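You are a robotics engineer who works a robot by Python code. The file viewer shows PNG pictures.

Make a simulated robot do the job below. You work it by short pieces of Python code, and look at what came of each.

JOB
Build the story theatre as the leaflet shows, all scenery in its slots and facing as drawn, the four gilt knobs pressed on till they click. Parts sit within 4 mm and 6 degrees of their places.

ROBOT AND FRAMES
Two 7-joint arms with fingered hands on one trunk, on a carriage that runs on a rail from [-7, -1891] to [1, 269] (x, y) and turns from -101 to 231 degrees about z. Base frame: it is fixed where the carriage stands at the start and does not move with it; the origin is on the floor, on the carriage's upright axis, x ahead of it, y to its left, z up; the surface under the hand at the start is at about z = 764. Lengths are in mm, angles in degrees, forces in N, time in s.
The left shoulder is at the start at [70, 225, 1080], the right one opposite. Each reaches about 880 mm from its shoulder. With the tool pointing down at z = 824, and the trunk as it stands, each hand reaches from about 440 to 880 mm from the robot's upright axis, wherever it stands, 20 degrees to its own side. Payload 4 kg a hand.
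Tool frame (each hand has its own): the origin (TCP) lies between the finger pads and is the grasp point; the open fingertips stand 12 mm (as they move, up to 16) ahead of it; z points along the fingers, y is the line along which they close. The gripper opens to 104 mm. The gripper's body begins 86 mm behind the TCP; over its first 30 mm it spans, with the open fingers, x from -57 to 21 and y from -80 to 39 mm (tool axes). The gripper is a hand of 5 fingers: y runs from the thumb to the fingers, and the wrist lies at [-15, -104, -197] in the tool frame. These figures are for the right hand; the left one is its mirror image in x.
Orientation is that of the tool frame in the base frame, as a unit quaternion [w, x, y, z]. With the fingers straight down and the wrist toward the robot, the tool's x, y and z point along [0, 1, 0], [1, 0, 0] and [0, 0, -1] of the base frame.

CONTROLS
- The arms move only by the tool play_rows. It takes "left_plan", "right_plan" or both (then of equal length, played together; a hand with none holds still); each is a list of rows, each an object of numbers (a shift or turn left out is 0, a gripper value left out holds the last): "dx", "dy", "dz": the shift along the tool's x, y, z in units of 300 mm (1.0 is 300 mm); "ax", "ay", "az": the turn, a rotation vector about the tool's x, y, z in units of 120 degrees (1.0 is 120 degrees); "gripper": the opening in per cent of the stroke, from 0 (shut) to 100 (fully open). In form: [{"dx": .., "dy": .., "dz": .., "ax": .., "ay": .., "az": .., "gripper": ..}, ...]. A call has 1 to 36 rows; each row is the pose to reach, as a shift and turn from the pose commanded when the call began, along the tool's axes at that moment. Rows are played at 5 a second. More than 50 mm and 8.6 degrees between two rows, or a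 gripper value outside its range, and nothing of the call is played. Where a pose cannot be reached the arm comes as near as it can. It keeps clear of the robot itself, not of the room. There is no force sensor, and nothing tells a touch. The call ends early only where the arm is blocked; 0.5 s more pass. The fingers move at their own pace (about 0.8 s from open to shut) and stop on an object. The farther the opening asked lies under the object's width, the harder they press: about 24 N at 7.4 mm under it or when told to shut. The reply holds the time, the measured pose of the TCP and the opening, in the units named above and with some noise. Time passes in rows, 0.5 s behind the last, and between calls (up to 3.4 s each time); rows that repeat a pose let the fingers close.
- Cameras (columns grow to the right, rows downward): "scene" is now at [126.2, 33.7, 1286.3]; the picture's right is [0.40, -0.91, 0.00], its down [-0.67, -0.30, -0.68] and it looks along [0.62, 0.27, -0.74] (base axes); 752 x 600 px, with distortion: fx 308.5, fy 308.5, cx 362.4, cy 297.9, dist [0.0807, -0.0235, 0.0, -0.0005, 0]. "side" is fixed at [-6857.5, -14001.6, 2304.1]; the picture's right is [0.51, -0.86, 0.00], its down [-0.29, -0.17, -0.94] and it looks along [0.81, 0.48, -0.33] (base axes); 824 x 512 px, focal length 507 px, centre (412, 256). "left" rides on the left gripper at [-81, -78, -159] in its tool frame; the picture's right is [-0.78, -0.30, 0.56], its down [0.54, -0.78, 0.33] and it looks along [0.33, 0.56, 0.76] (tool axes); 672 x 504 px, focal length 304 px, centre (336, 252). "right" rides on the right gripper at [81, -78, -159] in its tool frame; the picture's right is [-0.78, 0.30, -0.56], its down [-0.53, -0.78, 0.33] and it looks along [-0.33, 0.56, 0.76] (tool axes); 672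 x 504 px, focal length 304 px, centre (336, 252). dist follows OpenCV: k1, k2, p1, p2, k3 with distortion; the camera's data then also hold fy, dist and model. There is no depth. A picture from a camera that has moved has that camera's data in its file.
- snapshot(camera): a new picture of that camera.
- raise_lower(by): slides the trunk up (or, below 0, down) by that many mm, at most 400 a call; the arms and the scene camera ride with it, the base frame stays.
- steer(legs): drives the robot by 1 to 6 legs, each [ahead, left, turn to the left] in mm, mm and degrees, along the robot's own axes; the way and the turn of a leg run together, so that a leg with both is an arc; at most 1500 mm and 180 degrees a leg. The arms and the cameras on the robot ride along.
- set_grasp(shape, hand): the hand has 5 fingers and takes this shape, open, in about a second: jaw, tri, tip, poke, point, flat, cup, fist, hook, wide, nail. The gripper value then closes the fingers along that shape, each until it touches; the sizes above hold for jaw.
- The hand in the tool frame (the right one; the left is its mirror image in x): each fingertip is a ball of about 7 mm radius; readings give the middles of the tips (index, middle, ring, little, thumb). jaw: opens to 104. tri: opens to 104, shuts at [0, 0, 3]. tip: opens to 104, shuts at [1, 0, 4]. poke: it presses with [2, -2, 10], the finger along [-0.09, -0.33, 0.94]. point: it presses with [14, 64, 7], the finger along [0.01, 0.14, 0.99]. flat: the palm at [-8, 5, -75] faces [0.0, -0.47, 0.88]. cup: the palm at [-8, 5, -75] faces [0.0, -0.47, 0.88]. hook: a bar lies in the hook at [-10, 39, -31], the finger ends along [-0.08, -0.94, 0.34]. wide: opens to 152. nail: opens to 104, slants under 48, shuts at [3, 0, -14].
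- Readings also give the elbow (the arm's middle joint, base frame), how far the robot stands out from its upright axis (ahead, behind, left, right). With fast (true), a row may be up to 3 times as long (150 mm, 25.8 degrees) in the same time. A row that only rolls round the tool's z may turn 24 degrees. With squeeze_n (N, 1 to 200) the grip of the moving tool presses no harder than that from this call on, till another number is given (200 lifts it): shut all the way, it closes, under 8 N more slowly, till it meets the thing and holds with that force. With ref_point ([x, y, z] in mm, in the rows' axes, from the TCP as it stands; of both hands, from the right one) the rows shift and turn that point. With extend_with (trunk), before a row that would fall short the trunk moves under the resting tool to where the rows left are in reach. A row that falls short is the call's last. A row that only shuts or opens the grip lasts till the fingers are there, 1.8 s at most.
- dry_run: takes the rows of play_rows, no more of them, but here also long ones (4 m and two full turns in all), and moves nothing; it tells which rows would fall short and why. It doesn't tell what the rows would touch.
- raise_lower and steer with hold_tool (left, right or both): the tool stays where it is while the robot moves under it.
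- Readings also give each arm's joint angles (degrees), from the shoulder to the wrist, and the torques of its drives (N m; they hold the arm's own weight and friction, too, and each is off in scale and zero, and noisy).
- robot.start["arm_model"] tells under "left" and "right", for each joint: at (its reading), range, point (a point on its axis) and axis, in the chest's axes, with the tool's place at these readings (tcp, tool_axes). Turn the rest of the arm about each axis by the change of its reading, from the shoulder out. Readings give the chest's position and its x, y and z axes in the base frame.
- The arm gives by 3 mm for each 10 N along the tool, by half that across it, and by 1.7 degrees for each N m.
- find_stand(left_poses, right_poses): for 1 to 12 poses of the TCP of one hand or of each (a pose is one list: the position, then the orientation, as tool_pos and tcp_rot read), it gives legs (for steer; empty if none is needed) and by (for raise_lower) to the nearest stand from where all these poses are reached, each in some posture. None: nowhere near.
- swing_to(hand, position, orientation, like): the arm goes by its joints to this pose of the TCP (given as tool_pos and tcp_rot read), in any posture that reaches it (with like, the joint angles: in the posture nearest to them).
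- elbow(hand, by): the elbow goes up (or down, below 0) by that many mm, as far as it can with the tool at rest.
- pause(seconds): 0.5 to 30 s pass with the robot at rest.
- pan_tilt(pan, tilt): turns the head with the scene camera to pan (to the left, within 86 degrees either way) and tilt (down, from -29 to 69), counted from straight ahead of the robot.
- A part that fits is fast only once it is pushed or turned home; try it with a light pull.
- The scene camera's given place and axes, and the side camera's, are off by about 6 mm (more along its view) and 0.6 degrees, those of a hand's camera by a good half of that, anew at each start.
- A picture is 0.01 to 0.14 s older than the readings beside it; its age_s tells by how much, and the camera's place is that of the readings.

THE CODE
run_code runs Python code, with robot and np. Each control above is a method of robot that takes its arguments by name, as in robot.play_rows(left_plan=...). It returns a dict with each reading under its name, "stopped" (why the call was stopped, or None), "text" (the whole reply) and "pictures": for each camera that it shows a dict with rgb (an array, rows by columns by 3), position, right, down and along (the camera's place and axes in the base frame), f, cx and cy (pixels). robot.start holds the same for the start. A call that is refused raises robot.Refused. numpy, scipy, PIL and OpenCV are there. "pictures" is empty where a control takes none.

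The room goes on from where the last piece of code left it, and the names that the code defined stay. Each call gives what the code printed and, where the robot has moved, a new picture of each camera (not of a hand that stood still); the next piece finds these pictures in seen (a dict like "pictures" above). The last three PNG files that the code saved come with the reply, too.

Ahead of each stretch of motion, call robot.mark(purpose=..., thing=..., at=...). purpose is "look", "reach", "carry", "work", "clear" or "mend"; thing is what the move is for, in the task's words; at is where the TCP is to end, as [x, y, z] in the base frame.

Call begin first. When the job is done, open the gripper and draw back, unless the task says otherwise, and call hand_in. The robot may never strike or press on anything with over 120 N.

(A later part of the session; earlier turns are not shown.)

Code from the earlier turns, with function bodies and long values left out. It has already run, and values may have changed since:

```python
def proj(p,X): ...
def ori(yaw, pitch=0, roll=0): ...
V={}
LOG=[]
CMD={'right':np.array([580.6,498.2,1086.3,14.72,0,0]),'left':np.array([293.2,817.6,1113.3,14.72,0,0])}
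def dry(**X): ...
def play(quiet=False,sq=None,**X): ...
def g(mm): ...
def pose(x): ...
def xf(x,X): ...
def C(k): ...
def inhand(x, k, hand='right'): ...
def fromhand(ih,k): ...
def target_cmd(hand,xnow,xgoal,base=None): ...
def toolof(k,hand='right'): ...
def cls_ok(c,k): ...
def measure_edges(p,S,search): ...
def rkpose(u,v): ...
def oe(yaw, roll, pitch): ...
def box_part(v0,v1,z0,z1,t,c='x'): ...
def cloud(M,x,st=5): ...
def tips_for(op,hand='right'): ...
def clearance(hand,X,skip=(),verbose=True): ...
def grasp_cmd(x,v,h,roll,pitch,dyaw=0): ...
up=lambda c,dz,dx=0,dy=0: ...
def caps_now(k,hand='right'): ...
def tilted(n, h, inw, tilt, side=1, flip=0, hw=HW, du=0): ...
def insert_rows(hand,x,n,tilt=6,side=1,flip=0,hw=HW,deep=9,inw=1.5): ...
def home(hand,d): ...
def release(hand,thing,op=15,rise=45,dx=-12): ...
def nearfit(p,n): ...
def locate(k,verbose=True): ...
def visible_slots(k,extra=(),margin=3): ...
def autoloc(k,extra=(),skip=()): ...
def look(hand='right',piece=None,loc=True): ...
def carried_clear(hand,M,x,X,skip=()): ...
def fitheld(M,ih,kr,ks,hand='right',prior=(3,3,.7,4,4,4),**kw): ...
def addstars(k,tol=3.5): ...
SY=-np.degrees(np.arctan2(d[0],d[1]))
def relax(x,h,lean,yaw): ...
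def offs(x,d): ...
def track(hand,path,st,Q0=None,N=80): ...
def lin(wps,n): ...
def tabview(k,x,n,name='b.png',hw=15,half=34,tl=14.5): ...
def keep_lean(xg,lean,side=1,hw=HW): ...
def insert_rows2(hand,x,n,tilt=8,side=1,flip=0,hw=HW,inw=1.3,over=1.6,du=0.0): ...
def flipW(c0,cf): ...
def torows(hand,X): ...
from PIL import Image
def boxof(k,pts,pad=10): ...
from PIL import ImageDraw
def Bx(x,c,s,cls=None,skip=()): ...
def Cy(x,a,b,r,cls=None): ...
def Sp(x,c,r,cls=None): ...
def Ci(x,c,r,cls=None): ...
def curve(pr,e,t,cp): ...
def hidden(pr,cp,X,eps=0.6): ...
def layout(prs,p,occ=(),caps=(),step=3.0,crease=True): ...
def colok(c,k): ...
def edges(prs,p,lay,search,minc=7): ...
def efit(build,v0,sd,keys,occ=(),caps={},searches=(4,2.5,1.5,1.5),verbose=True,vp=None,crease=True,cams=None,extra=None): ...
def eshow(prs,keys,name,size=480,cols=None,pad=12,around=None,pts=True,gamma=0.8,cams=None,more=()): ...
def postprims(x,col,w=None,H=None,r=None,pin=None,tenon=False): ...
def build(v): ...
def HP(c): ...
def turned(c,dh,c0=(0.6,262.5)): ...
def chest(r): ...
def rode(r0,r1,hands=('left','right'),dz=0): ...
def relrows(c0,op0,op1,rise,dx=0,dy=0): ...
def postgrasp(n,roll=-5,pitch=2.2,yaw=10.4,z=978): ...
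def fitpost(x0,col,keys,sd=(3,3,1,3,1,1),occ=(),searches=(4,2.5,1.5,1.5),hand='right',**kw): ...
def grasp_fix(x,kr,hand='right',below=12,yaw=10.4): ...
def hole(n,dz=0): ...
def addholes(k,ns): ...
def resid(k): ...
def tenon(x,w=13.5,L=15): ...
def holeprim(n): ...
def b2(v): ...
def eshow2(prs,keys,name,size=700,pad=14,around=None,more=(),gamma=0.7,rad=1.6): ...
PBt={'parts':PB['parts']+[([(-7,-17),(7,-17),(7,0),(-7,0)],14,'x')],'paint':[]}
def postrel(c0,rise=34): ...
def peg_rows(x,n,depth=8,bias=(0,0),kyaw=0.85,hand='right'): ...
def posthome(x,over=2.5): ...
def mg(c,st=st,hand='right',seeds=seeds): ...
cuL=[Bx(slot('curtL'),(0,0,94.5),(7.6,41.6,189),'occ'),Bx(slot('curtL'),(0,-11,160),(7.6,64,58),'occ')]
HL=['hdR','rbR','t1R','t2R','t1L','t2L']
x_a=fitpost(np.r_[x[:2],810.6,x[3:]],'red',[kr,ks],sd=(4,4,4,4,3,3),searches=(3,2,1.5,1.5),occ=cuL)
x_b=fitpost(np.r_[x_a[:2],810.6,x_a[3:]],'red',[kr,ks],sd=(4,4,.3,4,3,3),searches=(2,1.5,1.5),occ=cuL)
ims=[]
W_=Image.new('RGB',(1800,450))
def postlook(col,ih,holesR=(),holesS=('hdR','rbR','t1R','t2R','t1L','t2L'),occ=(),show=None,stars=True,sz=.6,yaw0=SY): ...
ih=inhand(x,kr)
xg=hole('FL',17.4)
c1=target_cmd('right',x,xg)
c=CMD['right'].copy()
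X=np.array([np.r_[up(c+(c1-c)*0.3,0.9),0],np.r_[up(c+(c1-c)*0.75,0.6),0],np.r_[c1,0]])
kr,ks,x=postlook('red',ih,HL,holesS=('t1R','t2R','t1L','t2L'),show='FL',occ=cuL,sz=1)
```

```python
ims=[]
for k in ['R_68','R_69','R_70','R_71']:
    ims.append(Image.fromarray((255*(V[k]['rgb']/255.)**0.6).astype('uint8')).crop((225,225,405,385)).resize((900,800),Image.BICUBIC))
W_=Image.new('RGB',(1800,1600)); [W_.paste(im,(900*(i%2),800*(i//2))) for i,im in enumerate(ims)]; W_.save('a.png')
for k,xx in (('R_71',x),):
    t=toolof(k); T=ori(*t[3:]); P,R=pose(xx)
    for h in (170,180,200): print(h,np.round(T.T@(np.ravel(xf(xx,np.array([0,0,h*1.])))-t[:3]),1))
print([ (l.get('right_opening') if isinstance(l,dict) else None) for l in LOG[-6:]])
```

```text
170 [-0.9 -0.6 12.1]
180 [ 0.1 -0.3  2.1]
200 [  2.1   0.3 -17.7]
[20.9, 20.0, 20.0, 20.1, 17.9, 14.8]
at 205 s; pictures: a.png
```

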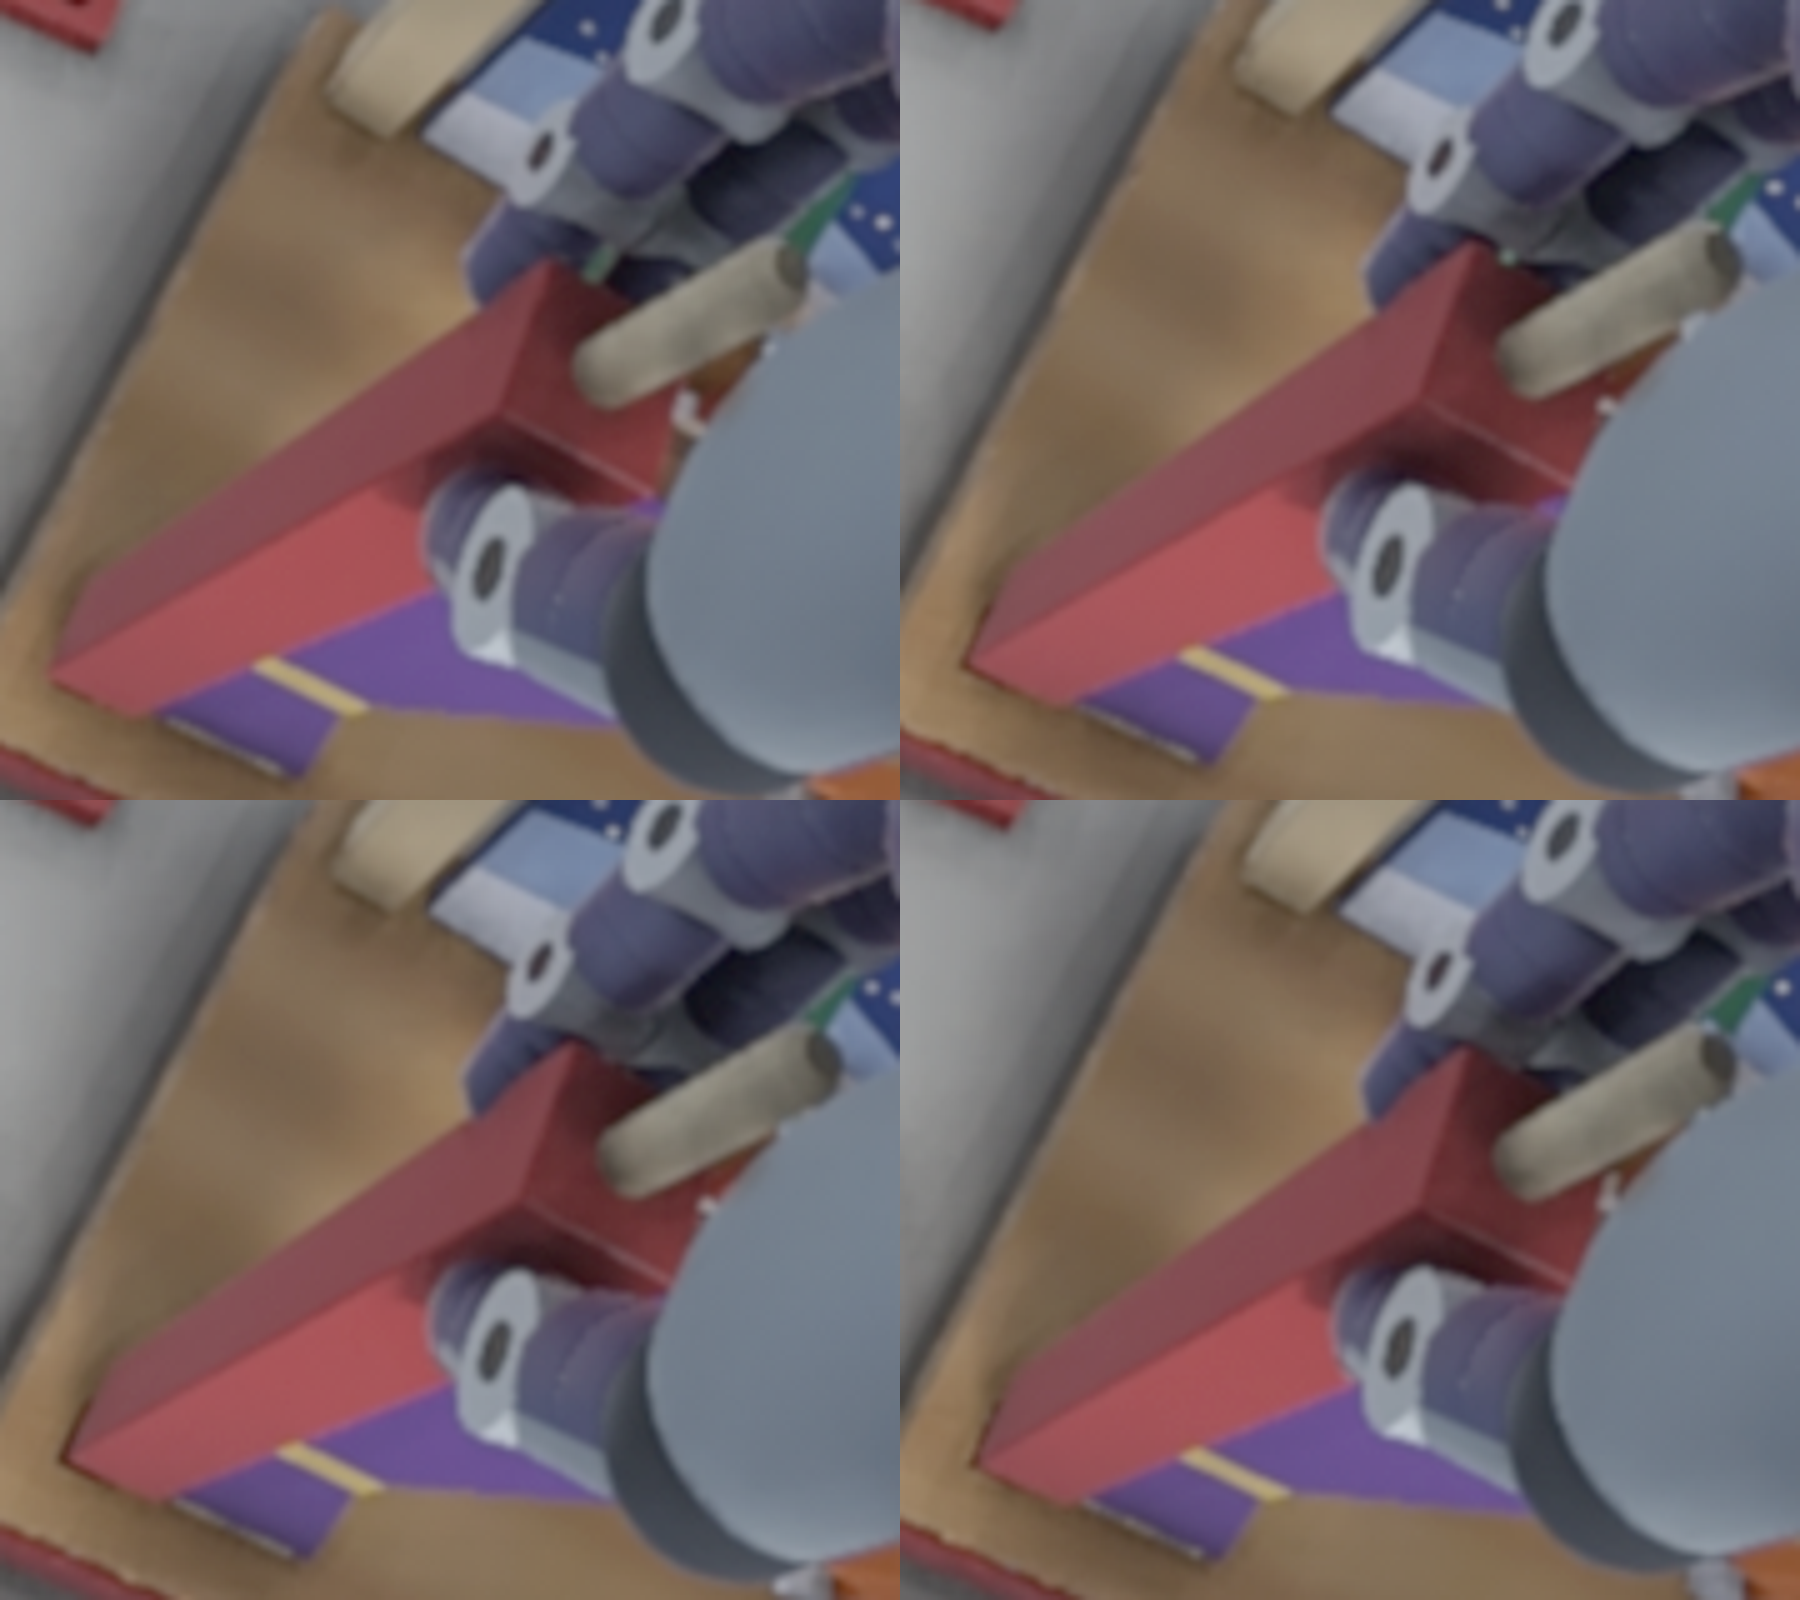

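```python
ih=inhand(x,kr)
xg=x.copy(); xg[:2]-=(np.ravel(xf(x,np.array([0,0,-16.])))-hole('FL')[:3])[:2]; xg[3]=SY+0.3; xg[2]-=0.6
c1=target_cmd('right',x,xg); print(c1-CMD['right'])
c=CMD['right'].copy()
X=np.array([np.r_[c+(c1-c)*0.55,0],np.r_[c1,0]])
r=play(right=X)
kr,ks,x=postlook('red',ih,HL,holesS=('t1R','t2R','t1L','t2L'),show='FL',occ=cuL,sz=1)
```

```text
[-0.78  2.71 -0.6  -1.79  0.    0.  ]
right t 206.2 cmd [401.77 556.89 993.67  -5.41   1.61   5.32] 
  meas-cmd [-2.17 -0.89  0.03  0.29  0.52 -0.28] open 15.2 q [103.0, -7.9, -95.0, 93.9, -112.1, 101.5, -54.8] 
  tq [15.54, 1.84, 6.92, -1.13, -0.71, 0.43, 0.0] chest z 1148.2 elbow [428.5, 248.0, 1223.0] 
  tips [[7.9, 13.6, 2.9], [-8.5, 14.1, 3.4], [-24.9, -5.5, -66.1], [-35.9, -5.6, -71.2], [-1.6, -14.3, 2.4]]
['FR'] S_72 e [ 0.01  0.05 -0.    0.01 -0.    0.  ] n 1 rms px 0.0
R_72 e [ 0.8  -1.13 -0.85 -0.06 -0.    0.  ] n 4 rms px 0.09
S_72 e [ 0.1  -0.13 -0.19  0.01  0.   -0.02] n 14 rms px 0.18
pred [399.83 552.83 811.6   -3.18  -0.43  -0.74]
   {'R_72': (149, 0.33), 'S_72': (54, 0.23)}
  v [398.33 553.05 811.64  -3.18   0.15  -0.65] sd [0.14 0.14 0.31 0.38 0.06 0.06]
z free [398.32 553.04 811.61  -3.16   0.15  -0.66]
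tenon tip - hole [-0.82 -0.69  1.04] yaw err 0.2
at 206 s; pictures: scene, side, a.png
```

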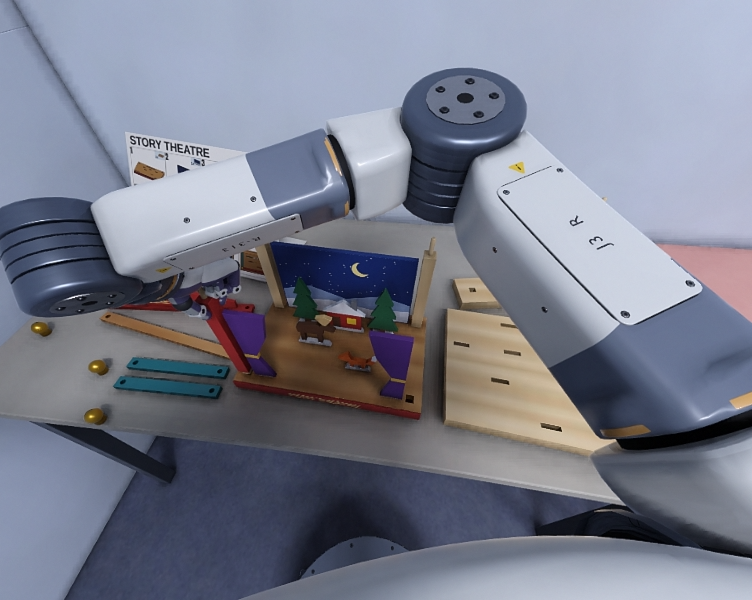

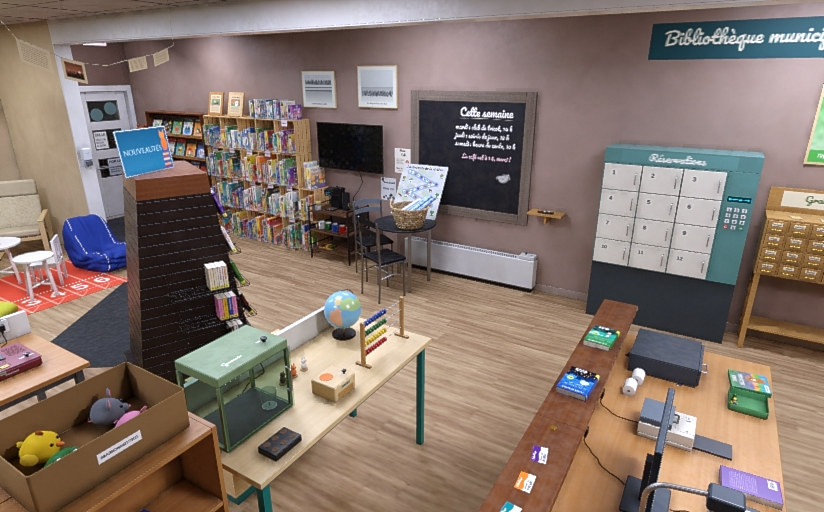

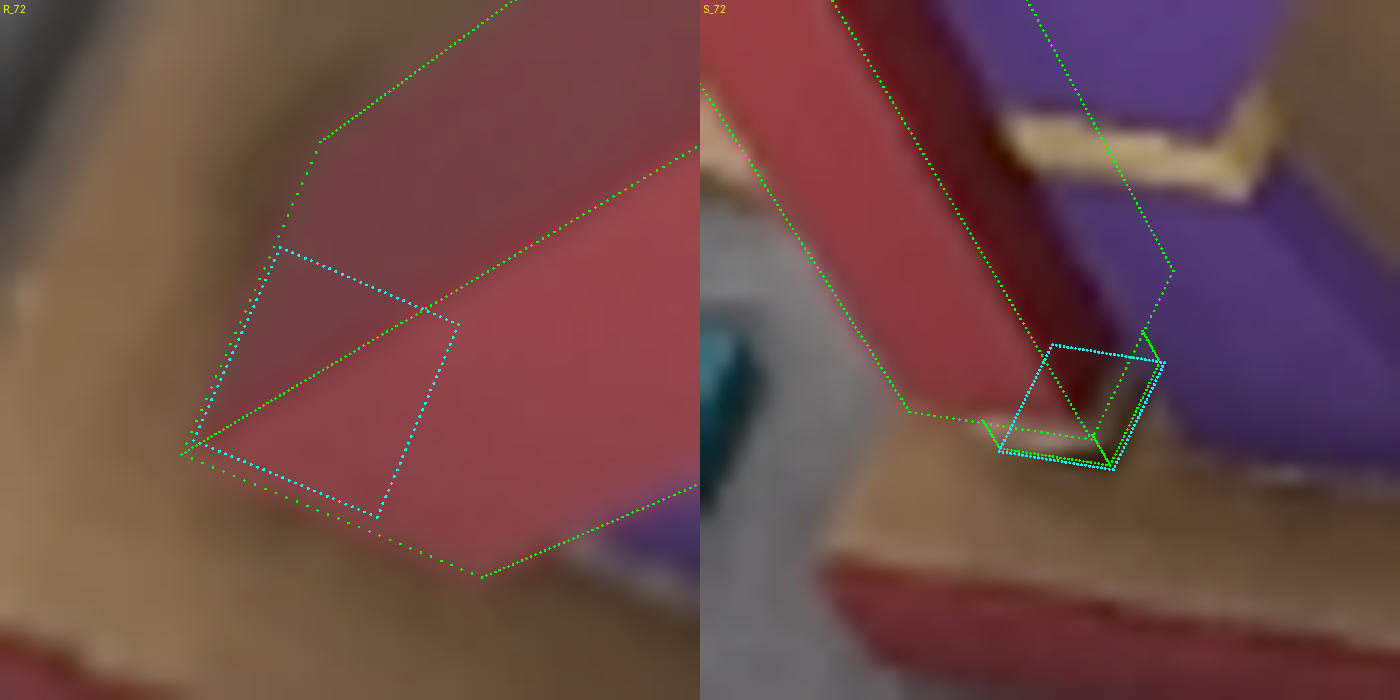

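```python
ih=inhand(x,kr)
c=CMD['right'].copy()
X=np.array([np.r_[up(c,-d_,0.2,0.4),0] for d_ in (1.3,2.8,4.5,6.5)])
r=play(right=X)
kr,ks,x=postlook('red',ih,HL,holesS=('t1R','t2R','t1L','t2L'),show='FL',occ=cuL,sz=1)
```

```text
right t 207.5 cmd [401.97 557.29 987.17  -5.41   1.61   5.32] 
  meas-cmd [-3.37  1.01  4.63  0.37  0.35  0.04] open 14.4 q [102.7, -8.1, -95.2, 93.5, -112.4, 101.0, -54.7] 
  tq [11.3, 1.4, 4.25, -0.75, 0.26, 0.05, -0.15] chest z 1149.2 elbow [427.3, 248.6, 1215.8] 
  tips [[9.4, 13.8, 3.3], [-8.5, 14.1, 3.4], [-24.9, -5.5, -66.1], [-35.9, -5.6, -71.2], [-0.5, -14.1, 2.9]]
['FR'] S_73 e [-0.02 -0.11 -0.   -0.01  0.   -0.  ] n 1 rms px 0.01
R_73 e [ 0.91 -0.61 -0.35 -0.04 -0.02 -0.05] n 4 rms px 0.09
S_73 e [-0.07 -0.24  0.05  0.01  0.   -0.02] n 14 rms px 0.16
pred [397.6  555.74 809.28  -3.16   0.39  -0.39]
   {'R_73': (139, 0.32), 'S_73': (52, 0.16)}
  v [401.52 554.53 810.13  -2.88  -0.99  -0.84] sd [0.15 0.15 0.36 0.39 0.08 0.06]
z free [401.53 554.54 810.44  -2.83  -1.02  -0.86]
tenon tip - hole [ 2.7   0.72 -0.47] yaw err 0.5
at 207 s; pictures: scene, side, a.png
```

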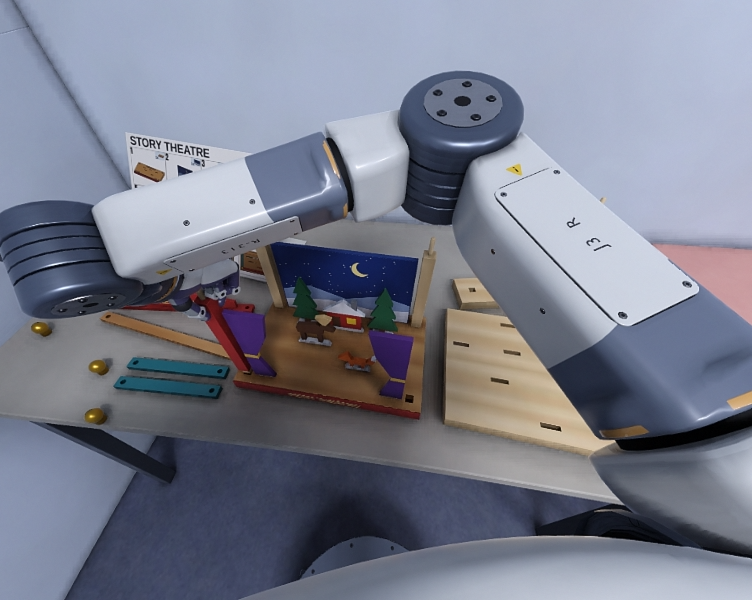

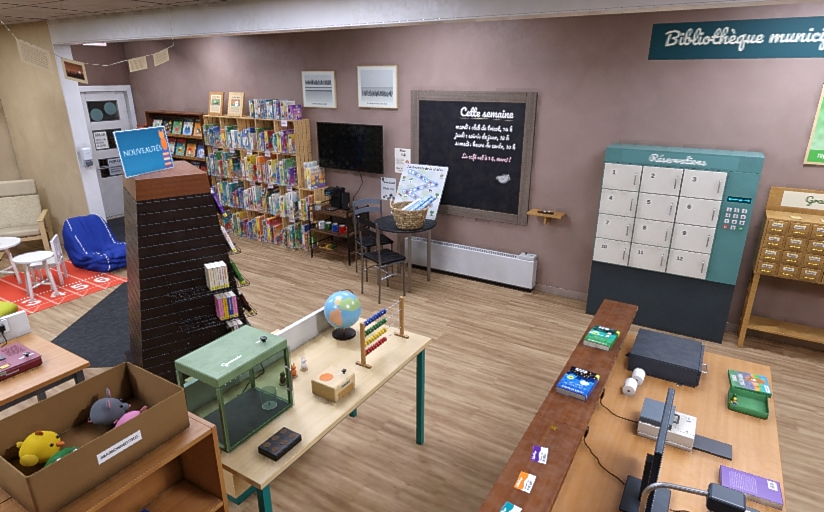

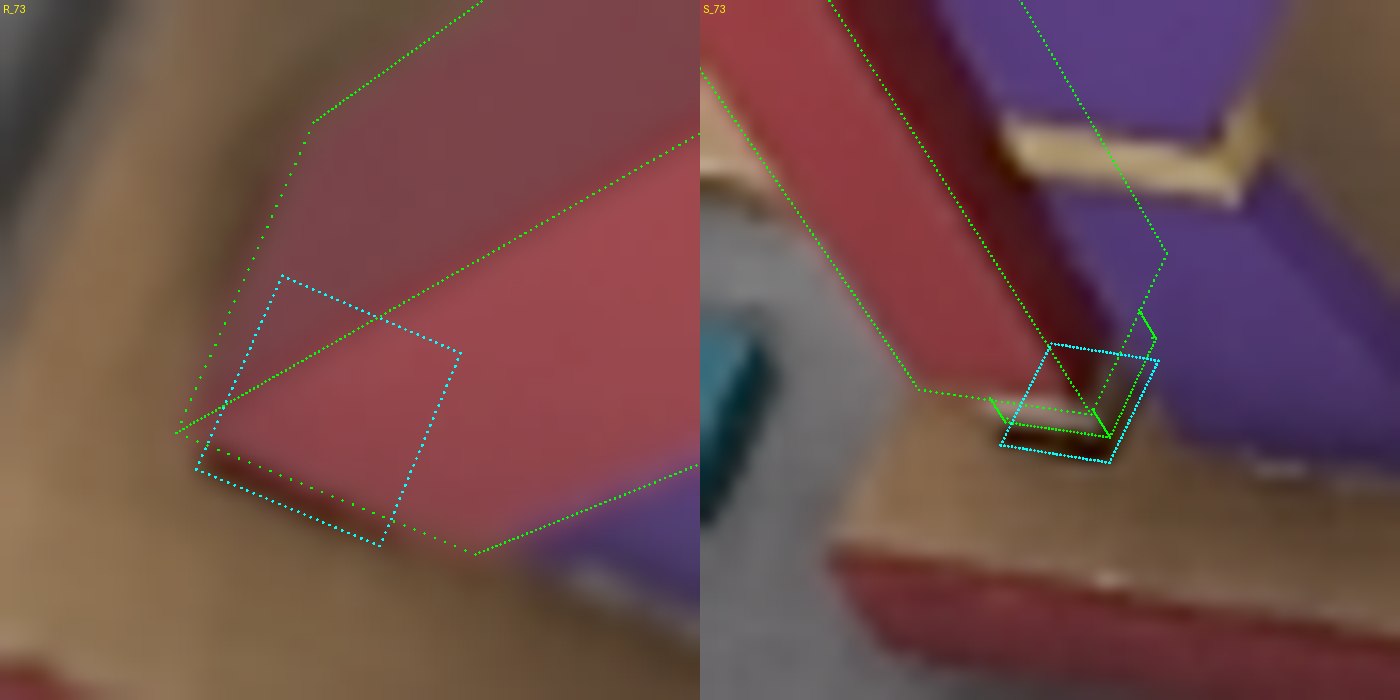

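```python
def corner(n,h,a,th,sx=1,sy=1,yaw=None):
    yaw=SY if yaw is None else yaw
    f=1 if abs(yaw-SY)<90 else -1           # local axes against the stage's
    x=np.array([0,0,0,yaw,th*sx*f,-th*sy*f],float)
    L=np.array([6.75*sx*f,6.75*sy*f,-16.]); Wp=np.ravel(xf(hole(n),np.array([(7-a)*sx,(7-a)*sy,h])))
    x[:3]=Wp-np.ravel(xf(x,L)); return x
def cornerpos(x,n,sx=1,sy=1):
    f=1 if abs(x[3]-SY)<90 else -1
    P,R=pose(hole(n)); q=R.T@(np.ravel(xf(x,np.array([6.75*sx*f,6.75*sy*f,-16.])))-P)
    return dict(ax=round(7-q[0]*sx,2),ay=round(7-q[1]*sy,2),h=round(q[2],2))
xg=corner('FL',2.8,3,9); print(xg,cornerpos(xg,'FL'),[np.round(np.ravel(xf(xg,np.array([a*6.75,b*6.75,-16])))-hole('FL')[:3],1) for a in(-1,1) for b in (-1,1)])
# the pose when unloaded: the hand is 4 mm above its command
c=CMD['right'].copy(); base=up(c,4.3,-0.5,0)
xu=x.copy(); ih=inhand(x,kr)
c1=target_cmd('right',xu,xg,base=base); print(c1)
mid=[target_cmd('right',xu,corner('FL',h,a,th),base=base) for h,a,th in ((3.5,0,1.5),(5,1.5,4),(5,2.7,7),(4,3,8.7))]
X=np.array([np.r_[up(c,5.5),0]]+[np.r_[m,0] for m in mid]+[np.r_[c1,0]]); print(np.round(X,1))
print(clearance('right',X)); print(carried_clear('right',PBt,x,X[1:]))
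d=dry(right=X)
```

```text
[399.05 553.4  815.11  -3.36   9.    -9.  ] {'ax': np.float64(3.0), 'ay': np.float64(3.0), 'h': np.float64(2.8)} [array([-9.5, -8.8,  7. ]), array([-9.1,  4.5,  4.9]), array([ 3.8, -9.6,  4.9]), array([4.2, 3.8, 2.8])]
[431.6  579.99 991.53  -5.8   -8.02  -3.25]
[[402.  557.3 992.7  -5.4   1.6   5.3   0. ]
 [407.8 558.6 995.6  -5.9  -0.9   4.6   0. ]
 [415.3 565.3 996.7  -5.9  -3.2   2.    0. ]
 [424.8 573.8 995.3  -5.8  -6.1  -1.2   0. ]
 [430.5 579.  993.   -5.8  -7.7  -2.9   0. ]
 [431.6 580.  991.5  -5.8  -8.   -3.3   0. ]]
clearance (mm,row,part): {'curtL': (3.4, 0, 2)}
{'back': (116.4, 5, 3), 'house': (205.6, 1, 2), 'treeR': (241.7, 1, 10), 'treeL': (130.9, 5, 10), 'fox': (225.2, 0, 2), 'moose': (158.9, 0, 2), 'curtR': (192.2, 0, 8), 'curtL': (3.4, 0, 2), 'pBL': (100.1, 5, 3), 'pBR': (292.1, 1, 10)}
carried clearance {'curtL': (2.2, 4)}
{'back': (137.6, 4), 'post4': (679.4, 2), 'house': (159.7, 4), 'treeR': (234.9, 2), 'treeL': (123.0, 4), 'fox': (161.7, 3), 'moose': (97.0, 3), 'curtR': (230.3, 0), 'curtL': (2.2, 4), 'pBL': (124.7, 4), 'pBR': (331.6, 2)}
6 rows: every row is in reach
right fingertips at the last pose, as now bent (base frame): [[443.0, 587.0, 986.0], [442.0, 570.0, 987.0], [432.0, 558.0, 1059.0], [431.0, 546.0, 1065.0], [415.0, 581.0, 990.0]]
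at 207 s; pictures: scene, side
```

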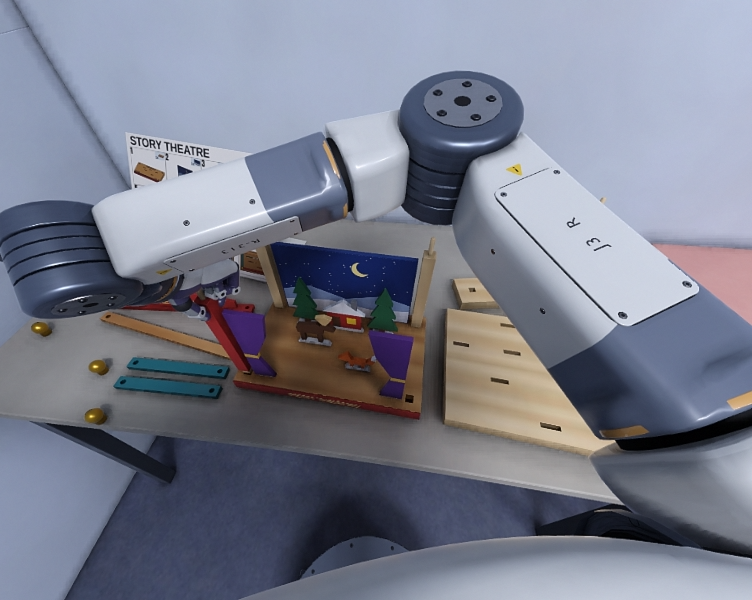

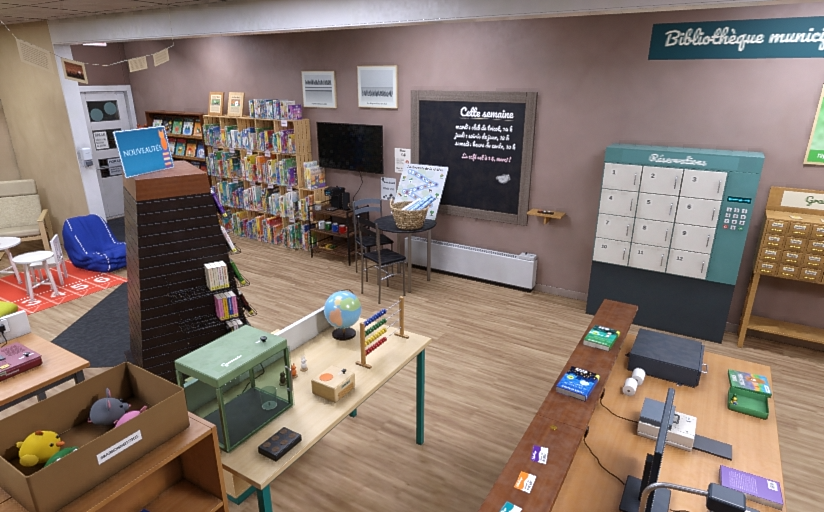

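```python
r=play(right=X)
kr,ks,x=postlook('red',ih,HL,holesS=('t1R','t2R','t1L','t2L'),show='FL',occ=cuL,sz=1)
print(cornerpos(x,'FL'))
# is the post still? compare single pictures of different ages
for i in range(6):
    s=robot.snapshot(camera='right'); p=s['pictures']['right']; a=p['rgb'][335:375,225:275].astype(float)
    m=np.clip((a[...,0]/(a[...,1]+1)-1.4)/0.6,0,1); ys,xs_=np.mgrid[:40,:50]
    print(p.get('age_s'),s.get('time_s'),round(m.sum(),1),round((m*xs_).sum()/m.sum(),2),round((m*ys).sum()/m.sum(),2))
```

```text
right t 209.1 cmd [431.6  579.99 991.53  -5.8   -8.02  -3.25] 
  meas-cmd [-0.5  -0.29 -0.63  0.63  0.21  0.13] open 13.9 q [101.1, -11.8, -93.5, 74.2, -104.7, 99.7, -73.0] 
  tq [16.15, 2.32, 5.71, -0.7, -0.71, 0.28, 0.06] chest z 1147.7 elbow [414.7, 268.1, 1212.0] 
  tips [[9.4, 13.8, 3.3], [-9.0, 12.7, 3.5], [-24.9, -5.5, -66.1], [-35.9, -5.6, -71.2], [1.4, -14.1, 3.7]]
['FR'] S_74 e [-0.    0.09 -0.01  0.01  0.    0.  ] n 1 rms px 0.01
R_74 e [ 0.42 -0.39 -0.51 -0.02 -0.01 -0.04] n 4 rms px 0.06
S_74 e [ 0.06 -0.12 -0.3   0.01 -0.   -0.02] n 18 rms px 0.2
pred [399.72 553.   814.45  -3.09   9.07  -8.87]
   {'R_74': (154, 0.3), 'S_74': (72, 0.18)}
  v [399.51 556.96 813.73  -5.89   8.75  -8.19] sd [0.14 0.14 0.26 0.36 0.08 0.08]
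z free [399.49 556.96 813.65  -5.93   8.76  -8.19]
tenon tip - hole [-2.21  1.38  3.48] yaw err -2.5
{'ax': np.float64(2.48), 'ay': np.float64(-0.63), 'h': np.float64(1.5)}
0.039 None 952.5 31.17 14.92
0.039 None 941.4 31.24 14.83
0.039 None 950.5 31.16 14.93
0.039 None 946.9 31.2 14.88
0.039 None 939.6 31.24 14.79
0.039 None 951.9 31.2 14.92
at 209 s; pictures: scene, right, side, a.png
```

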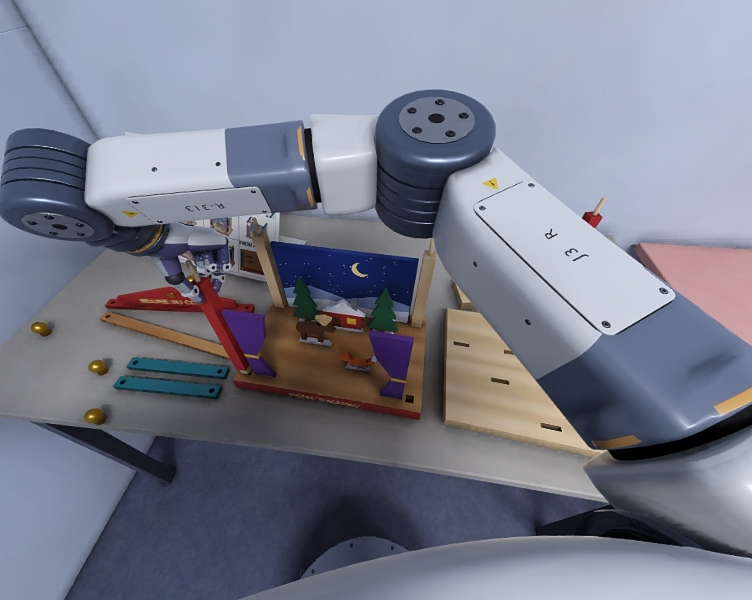

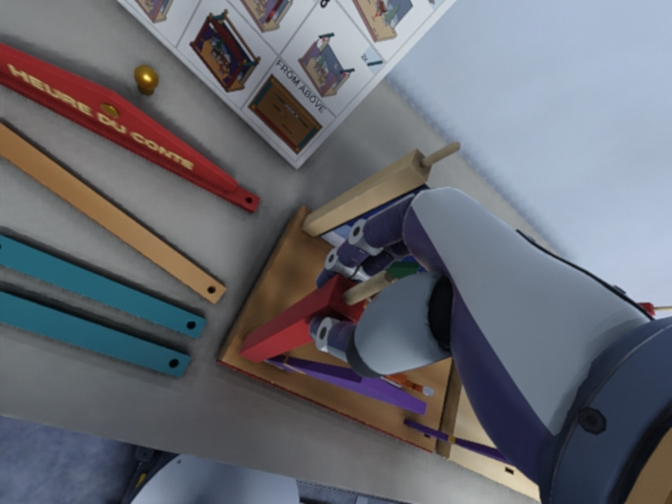

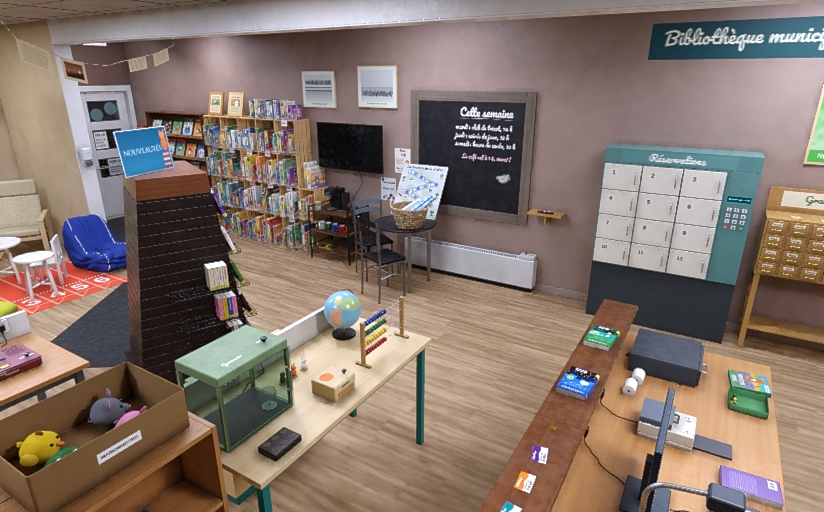

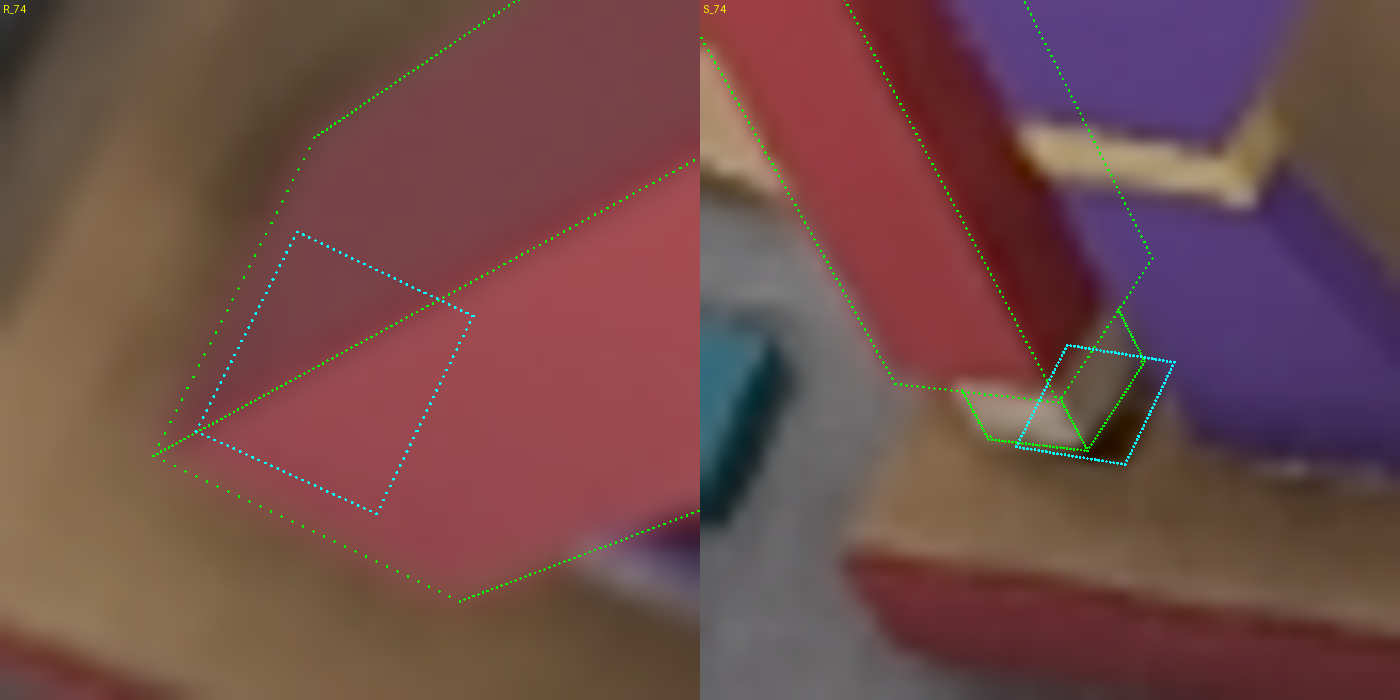

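```python
ih=inhand(x,kr)
xg=corner('FL',1.3,3,9); xg[3]=SY-0.8
c1=target_cmd('right',x,xg); print(c1-CMD['right'])
c=CMD['right'].copy()
X=np.array([np.r_[up(c+(c1-c)*0.5,0.5),0],np.r_[up(c1,0.4),0],np.r_[c1,0]])
r=play(right=X,sq=6)
kr,ks,x=postlook('red',ih,HL,holesS=('t1R','t2R','t1L','t2L'),show='FL',occ=cuL,sz=1)
print(cornerpos(x,'FL'))
```

```text
[-0.28 -0.14 -0.63  1.74 -0.25 -0.8 ]
right t 210.0 cmd [431.32 579.86 990.9   -4.07  -8.27  -4.06] 
  meas-cmd [-2.92 -0.66  0.1   0.43  0.21 -0.35] open 13.1 q [101.3, -12.1, -93.5, 73.7, -104.4, 99.8, -75.3] 
  tq [17.14, 1.64, 6.56, -0.42, -0.61, 0.23, 0.02] chest z 1147.7 elbow [413.9, 268.7, 1213.3] 
  tips [[9.2, 13.8, 3.8], [-7.3, 14.0, 3.2], [-24.9, -5.5, -66.1], [-35.9, -5.6, -71.2], [-0.1, -14.4, 3.7]]
['FR'] S_75 e [-0.02  0.07 -0.01  0.01  0.    0.  ] n 1 rms px 0.01
R_75 e [ 0.99  0.31  0.08  0.02 -0.06  0.01] n 4 rms px 0.06
S_75 e [ 0.03 -0.15 -0.26  0.01  0.   -0.01] n 18 rms px 0.21
pred [398.   552.07 814.52  -4.31   8.93  -9.42]
   {'R_75': (152, 0.27), 'S_75': (78, 0.24)}
  v [394.16 557.11 814.36  -2.74  10.42  -7.51] sd [0.14 0.14 0.24 0.36 0.07 0.09]
z free [394.15 557.13 814.36  -2.71  10.43  -7.49]
tenon tip - hole [-7.9   1.59  4.16] yaw err 0.6
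{'ax': np.float64(8.58), 'ay': np.float64(-0.89), 'h': np.float64(2.07)}
at 210 s; pictures: scene, side, a.png
```

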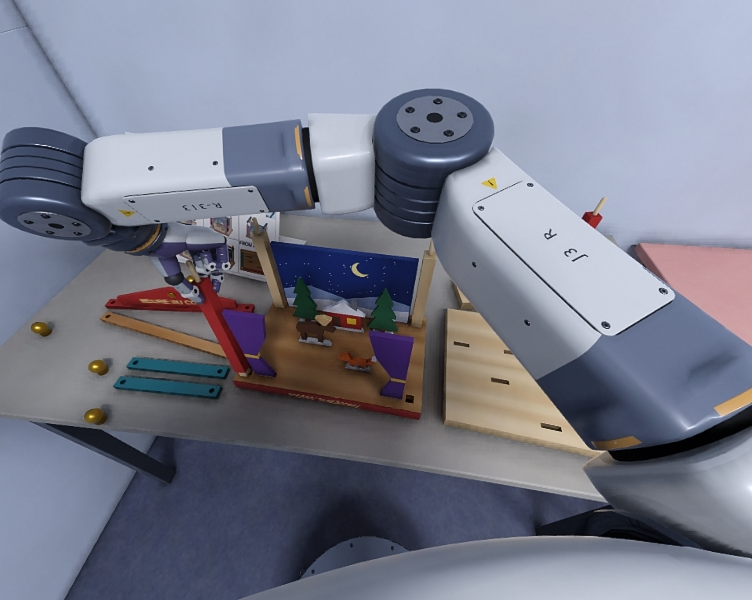

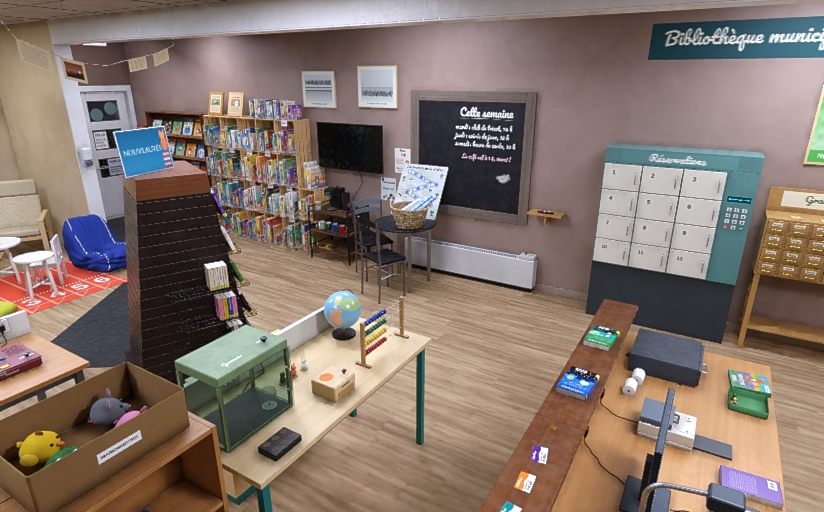

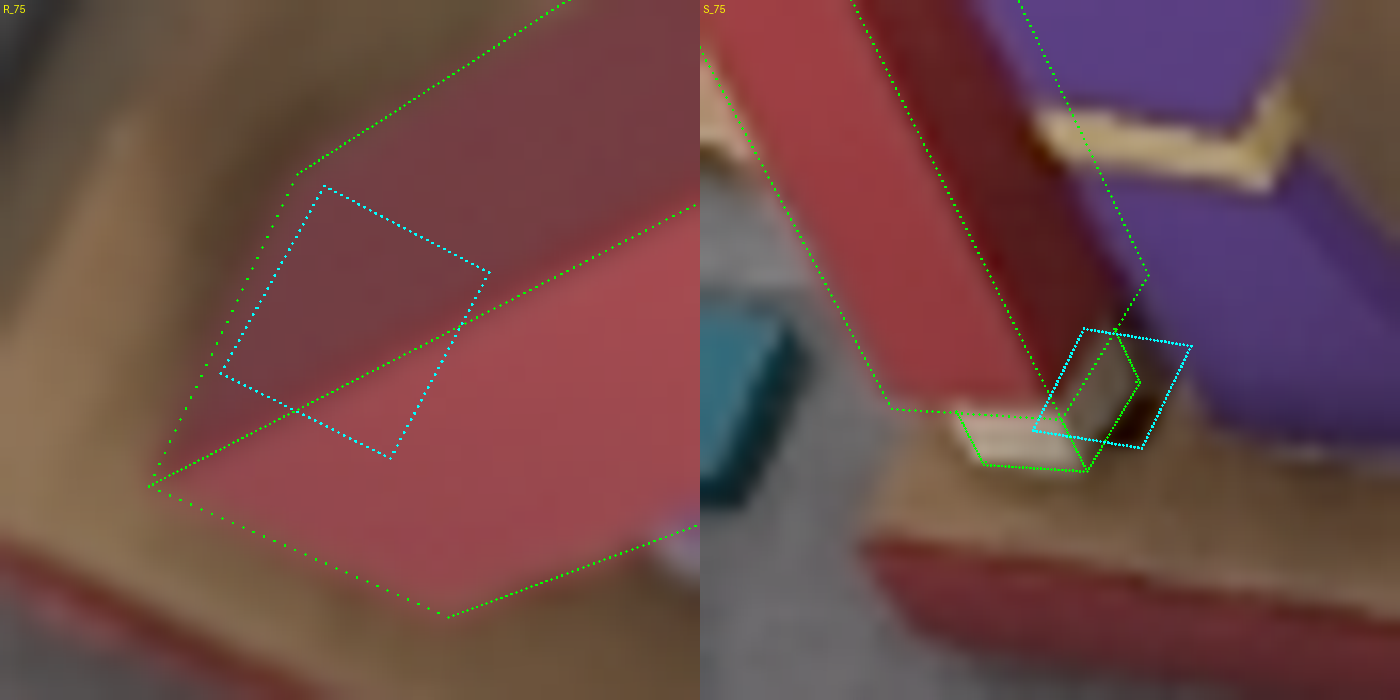

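```python
ih=inhand(x,kr)
xg=corner('FL',2.0,3,9); xg[4:]=x[4:]; xg[3]=x[3]
xg[:3]+=np.ravel(xf(corner('FL',2.0,3,9),np.array([6.75,6.75,-16.])))-np.ravel(xf(xg,np.array([6.75,6.75,-16.])))
c1=target_cmd('right',x,xg); print(c1-CMD['right'])
c=CMD['right'].copy(); G=g(17.5)
X=np.array([np.r_[up(c+(c1-c)*0.35,0.6),G],np.r_[up(c+(c1-c)*0.8,0.6),G],np.r_[c1,G]])
r=play(right=X,sq=200)
kr,ks,x=postlook('red',ih,HL,holesS=('t1R','t2R','t1L','t2L'),show='FL',occ=cuL,sz=1)
print(cornerpos(x,'FL'))
```

```text
[ 5.34 -4.21 -0.07  0.    0.    0.  ]
right t 211.1 cmd [436.66 575.65 990.83  -4.07  -8.27  -4.06] 
  meas-cmd [-1.86 -0.75  1.27  0.43  0.13 -0.27] open 17.6 q [101.3, -11.1, -93.7, 74.2, -104.5, 99.5, -75.7] 
  tq [16.3, 1.69, 5.68, -0.71, -0.57, 0.29, 0.08] chest z 1147.7 elbow [416.3, 264.1, 1211.4] 
  tips [[9.2, 16.1, 3.8], [-8.6, 16.0, 3.8], [-25.0, -6.0, -62.7], [-37.4, -6.8, -67.8], [-0.1, -17.8, 3.3]]
['FR'] S_76 e [ 0.02  0.09 -0.    0.01 -0.    0.  ] n 1 rms px 0.01
R_76 e [-0.14 -1.03  0.22 -0.06  0.01 -0.01] n 4 rms px 0.04
S_76 e [ 0.1  -0.15 -0.32  0.02 -0.   -0.02] n 19 rms px 0.2
pred [400.24 552.7  814.22  -2.77  10.43  -7.57]
   {'R_76': (152, 0.29), 'S_76': (74, 0.25)}
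  v [403.33 560.61 811.38  -2.75   9.5   -5.01] sd [0.14 0.15 0.21 0.36 0.07 0.09]
z free [403.33 560.61 811.23  -2.79   9.51  -4.98]
tenon tip - hole [1.55 5.78 1.06] yaw err 0.6
{'ax': np.float64(-0.69), 'ay': np.float64(-5.65), 'h': np.float64(-0.63)}
at 211 s; pictures: scene, right, side, a.png
```

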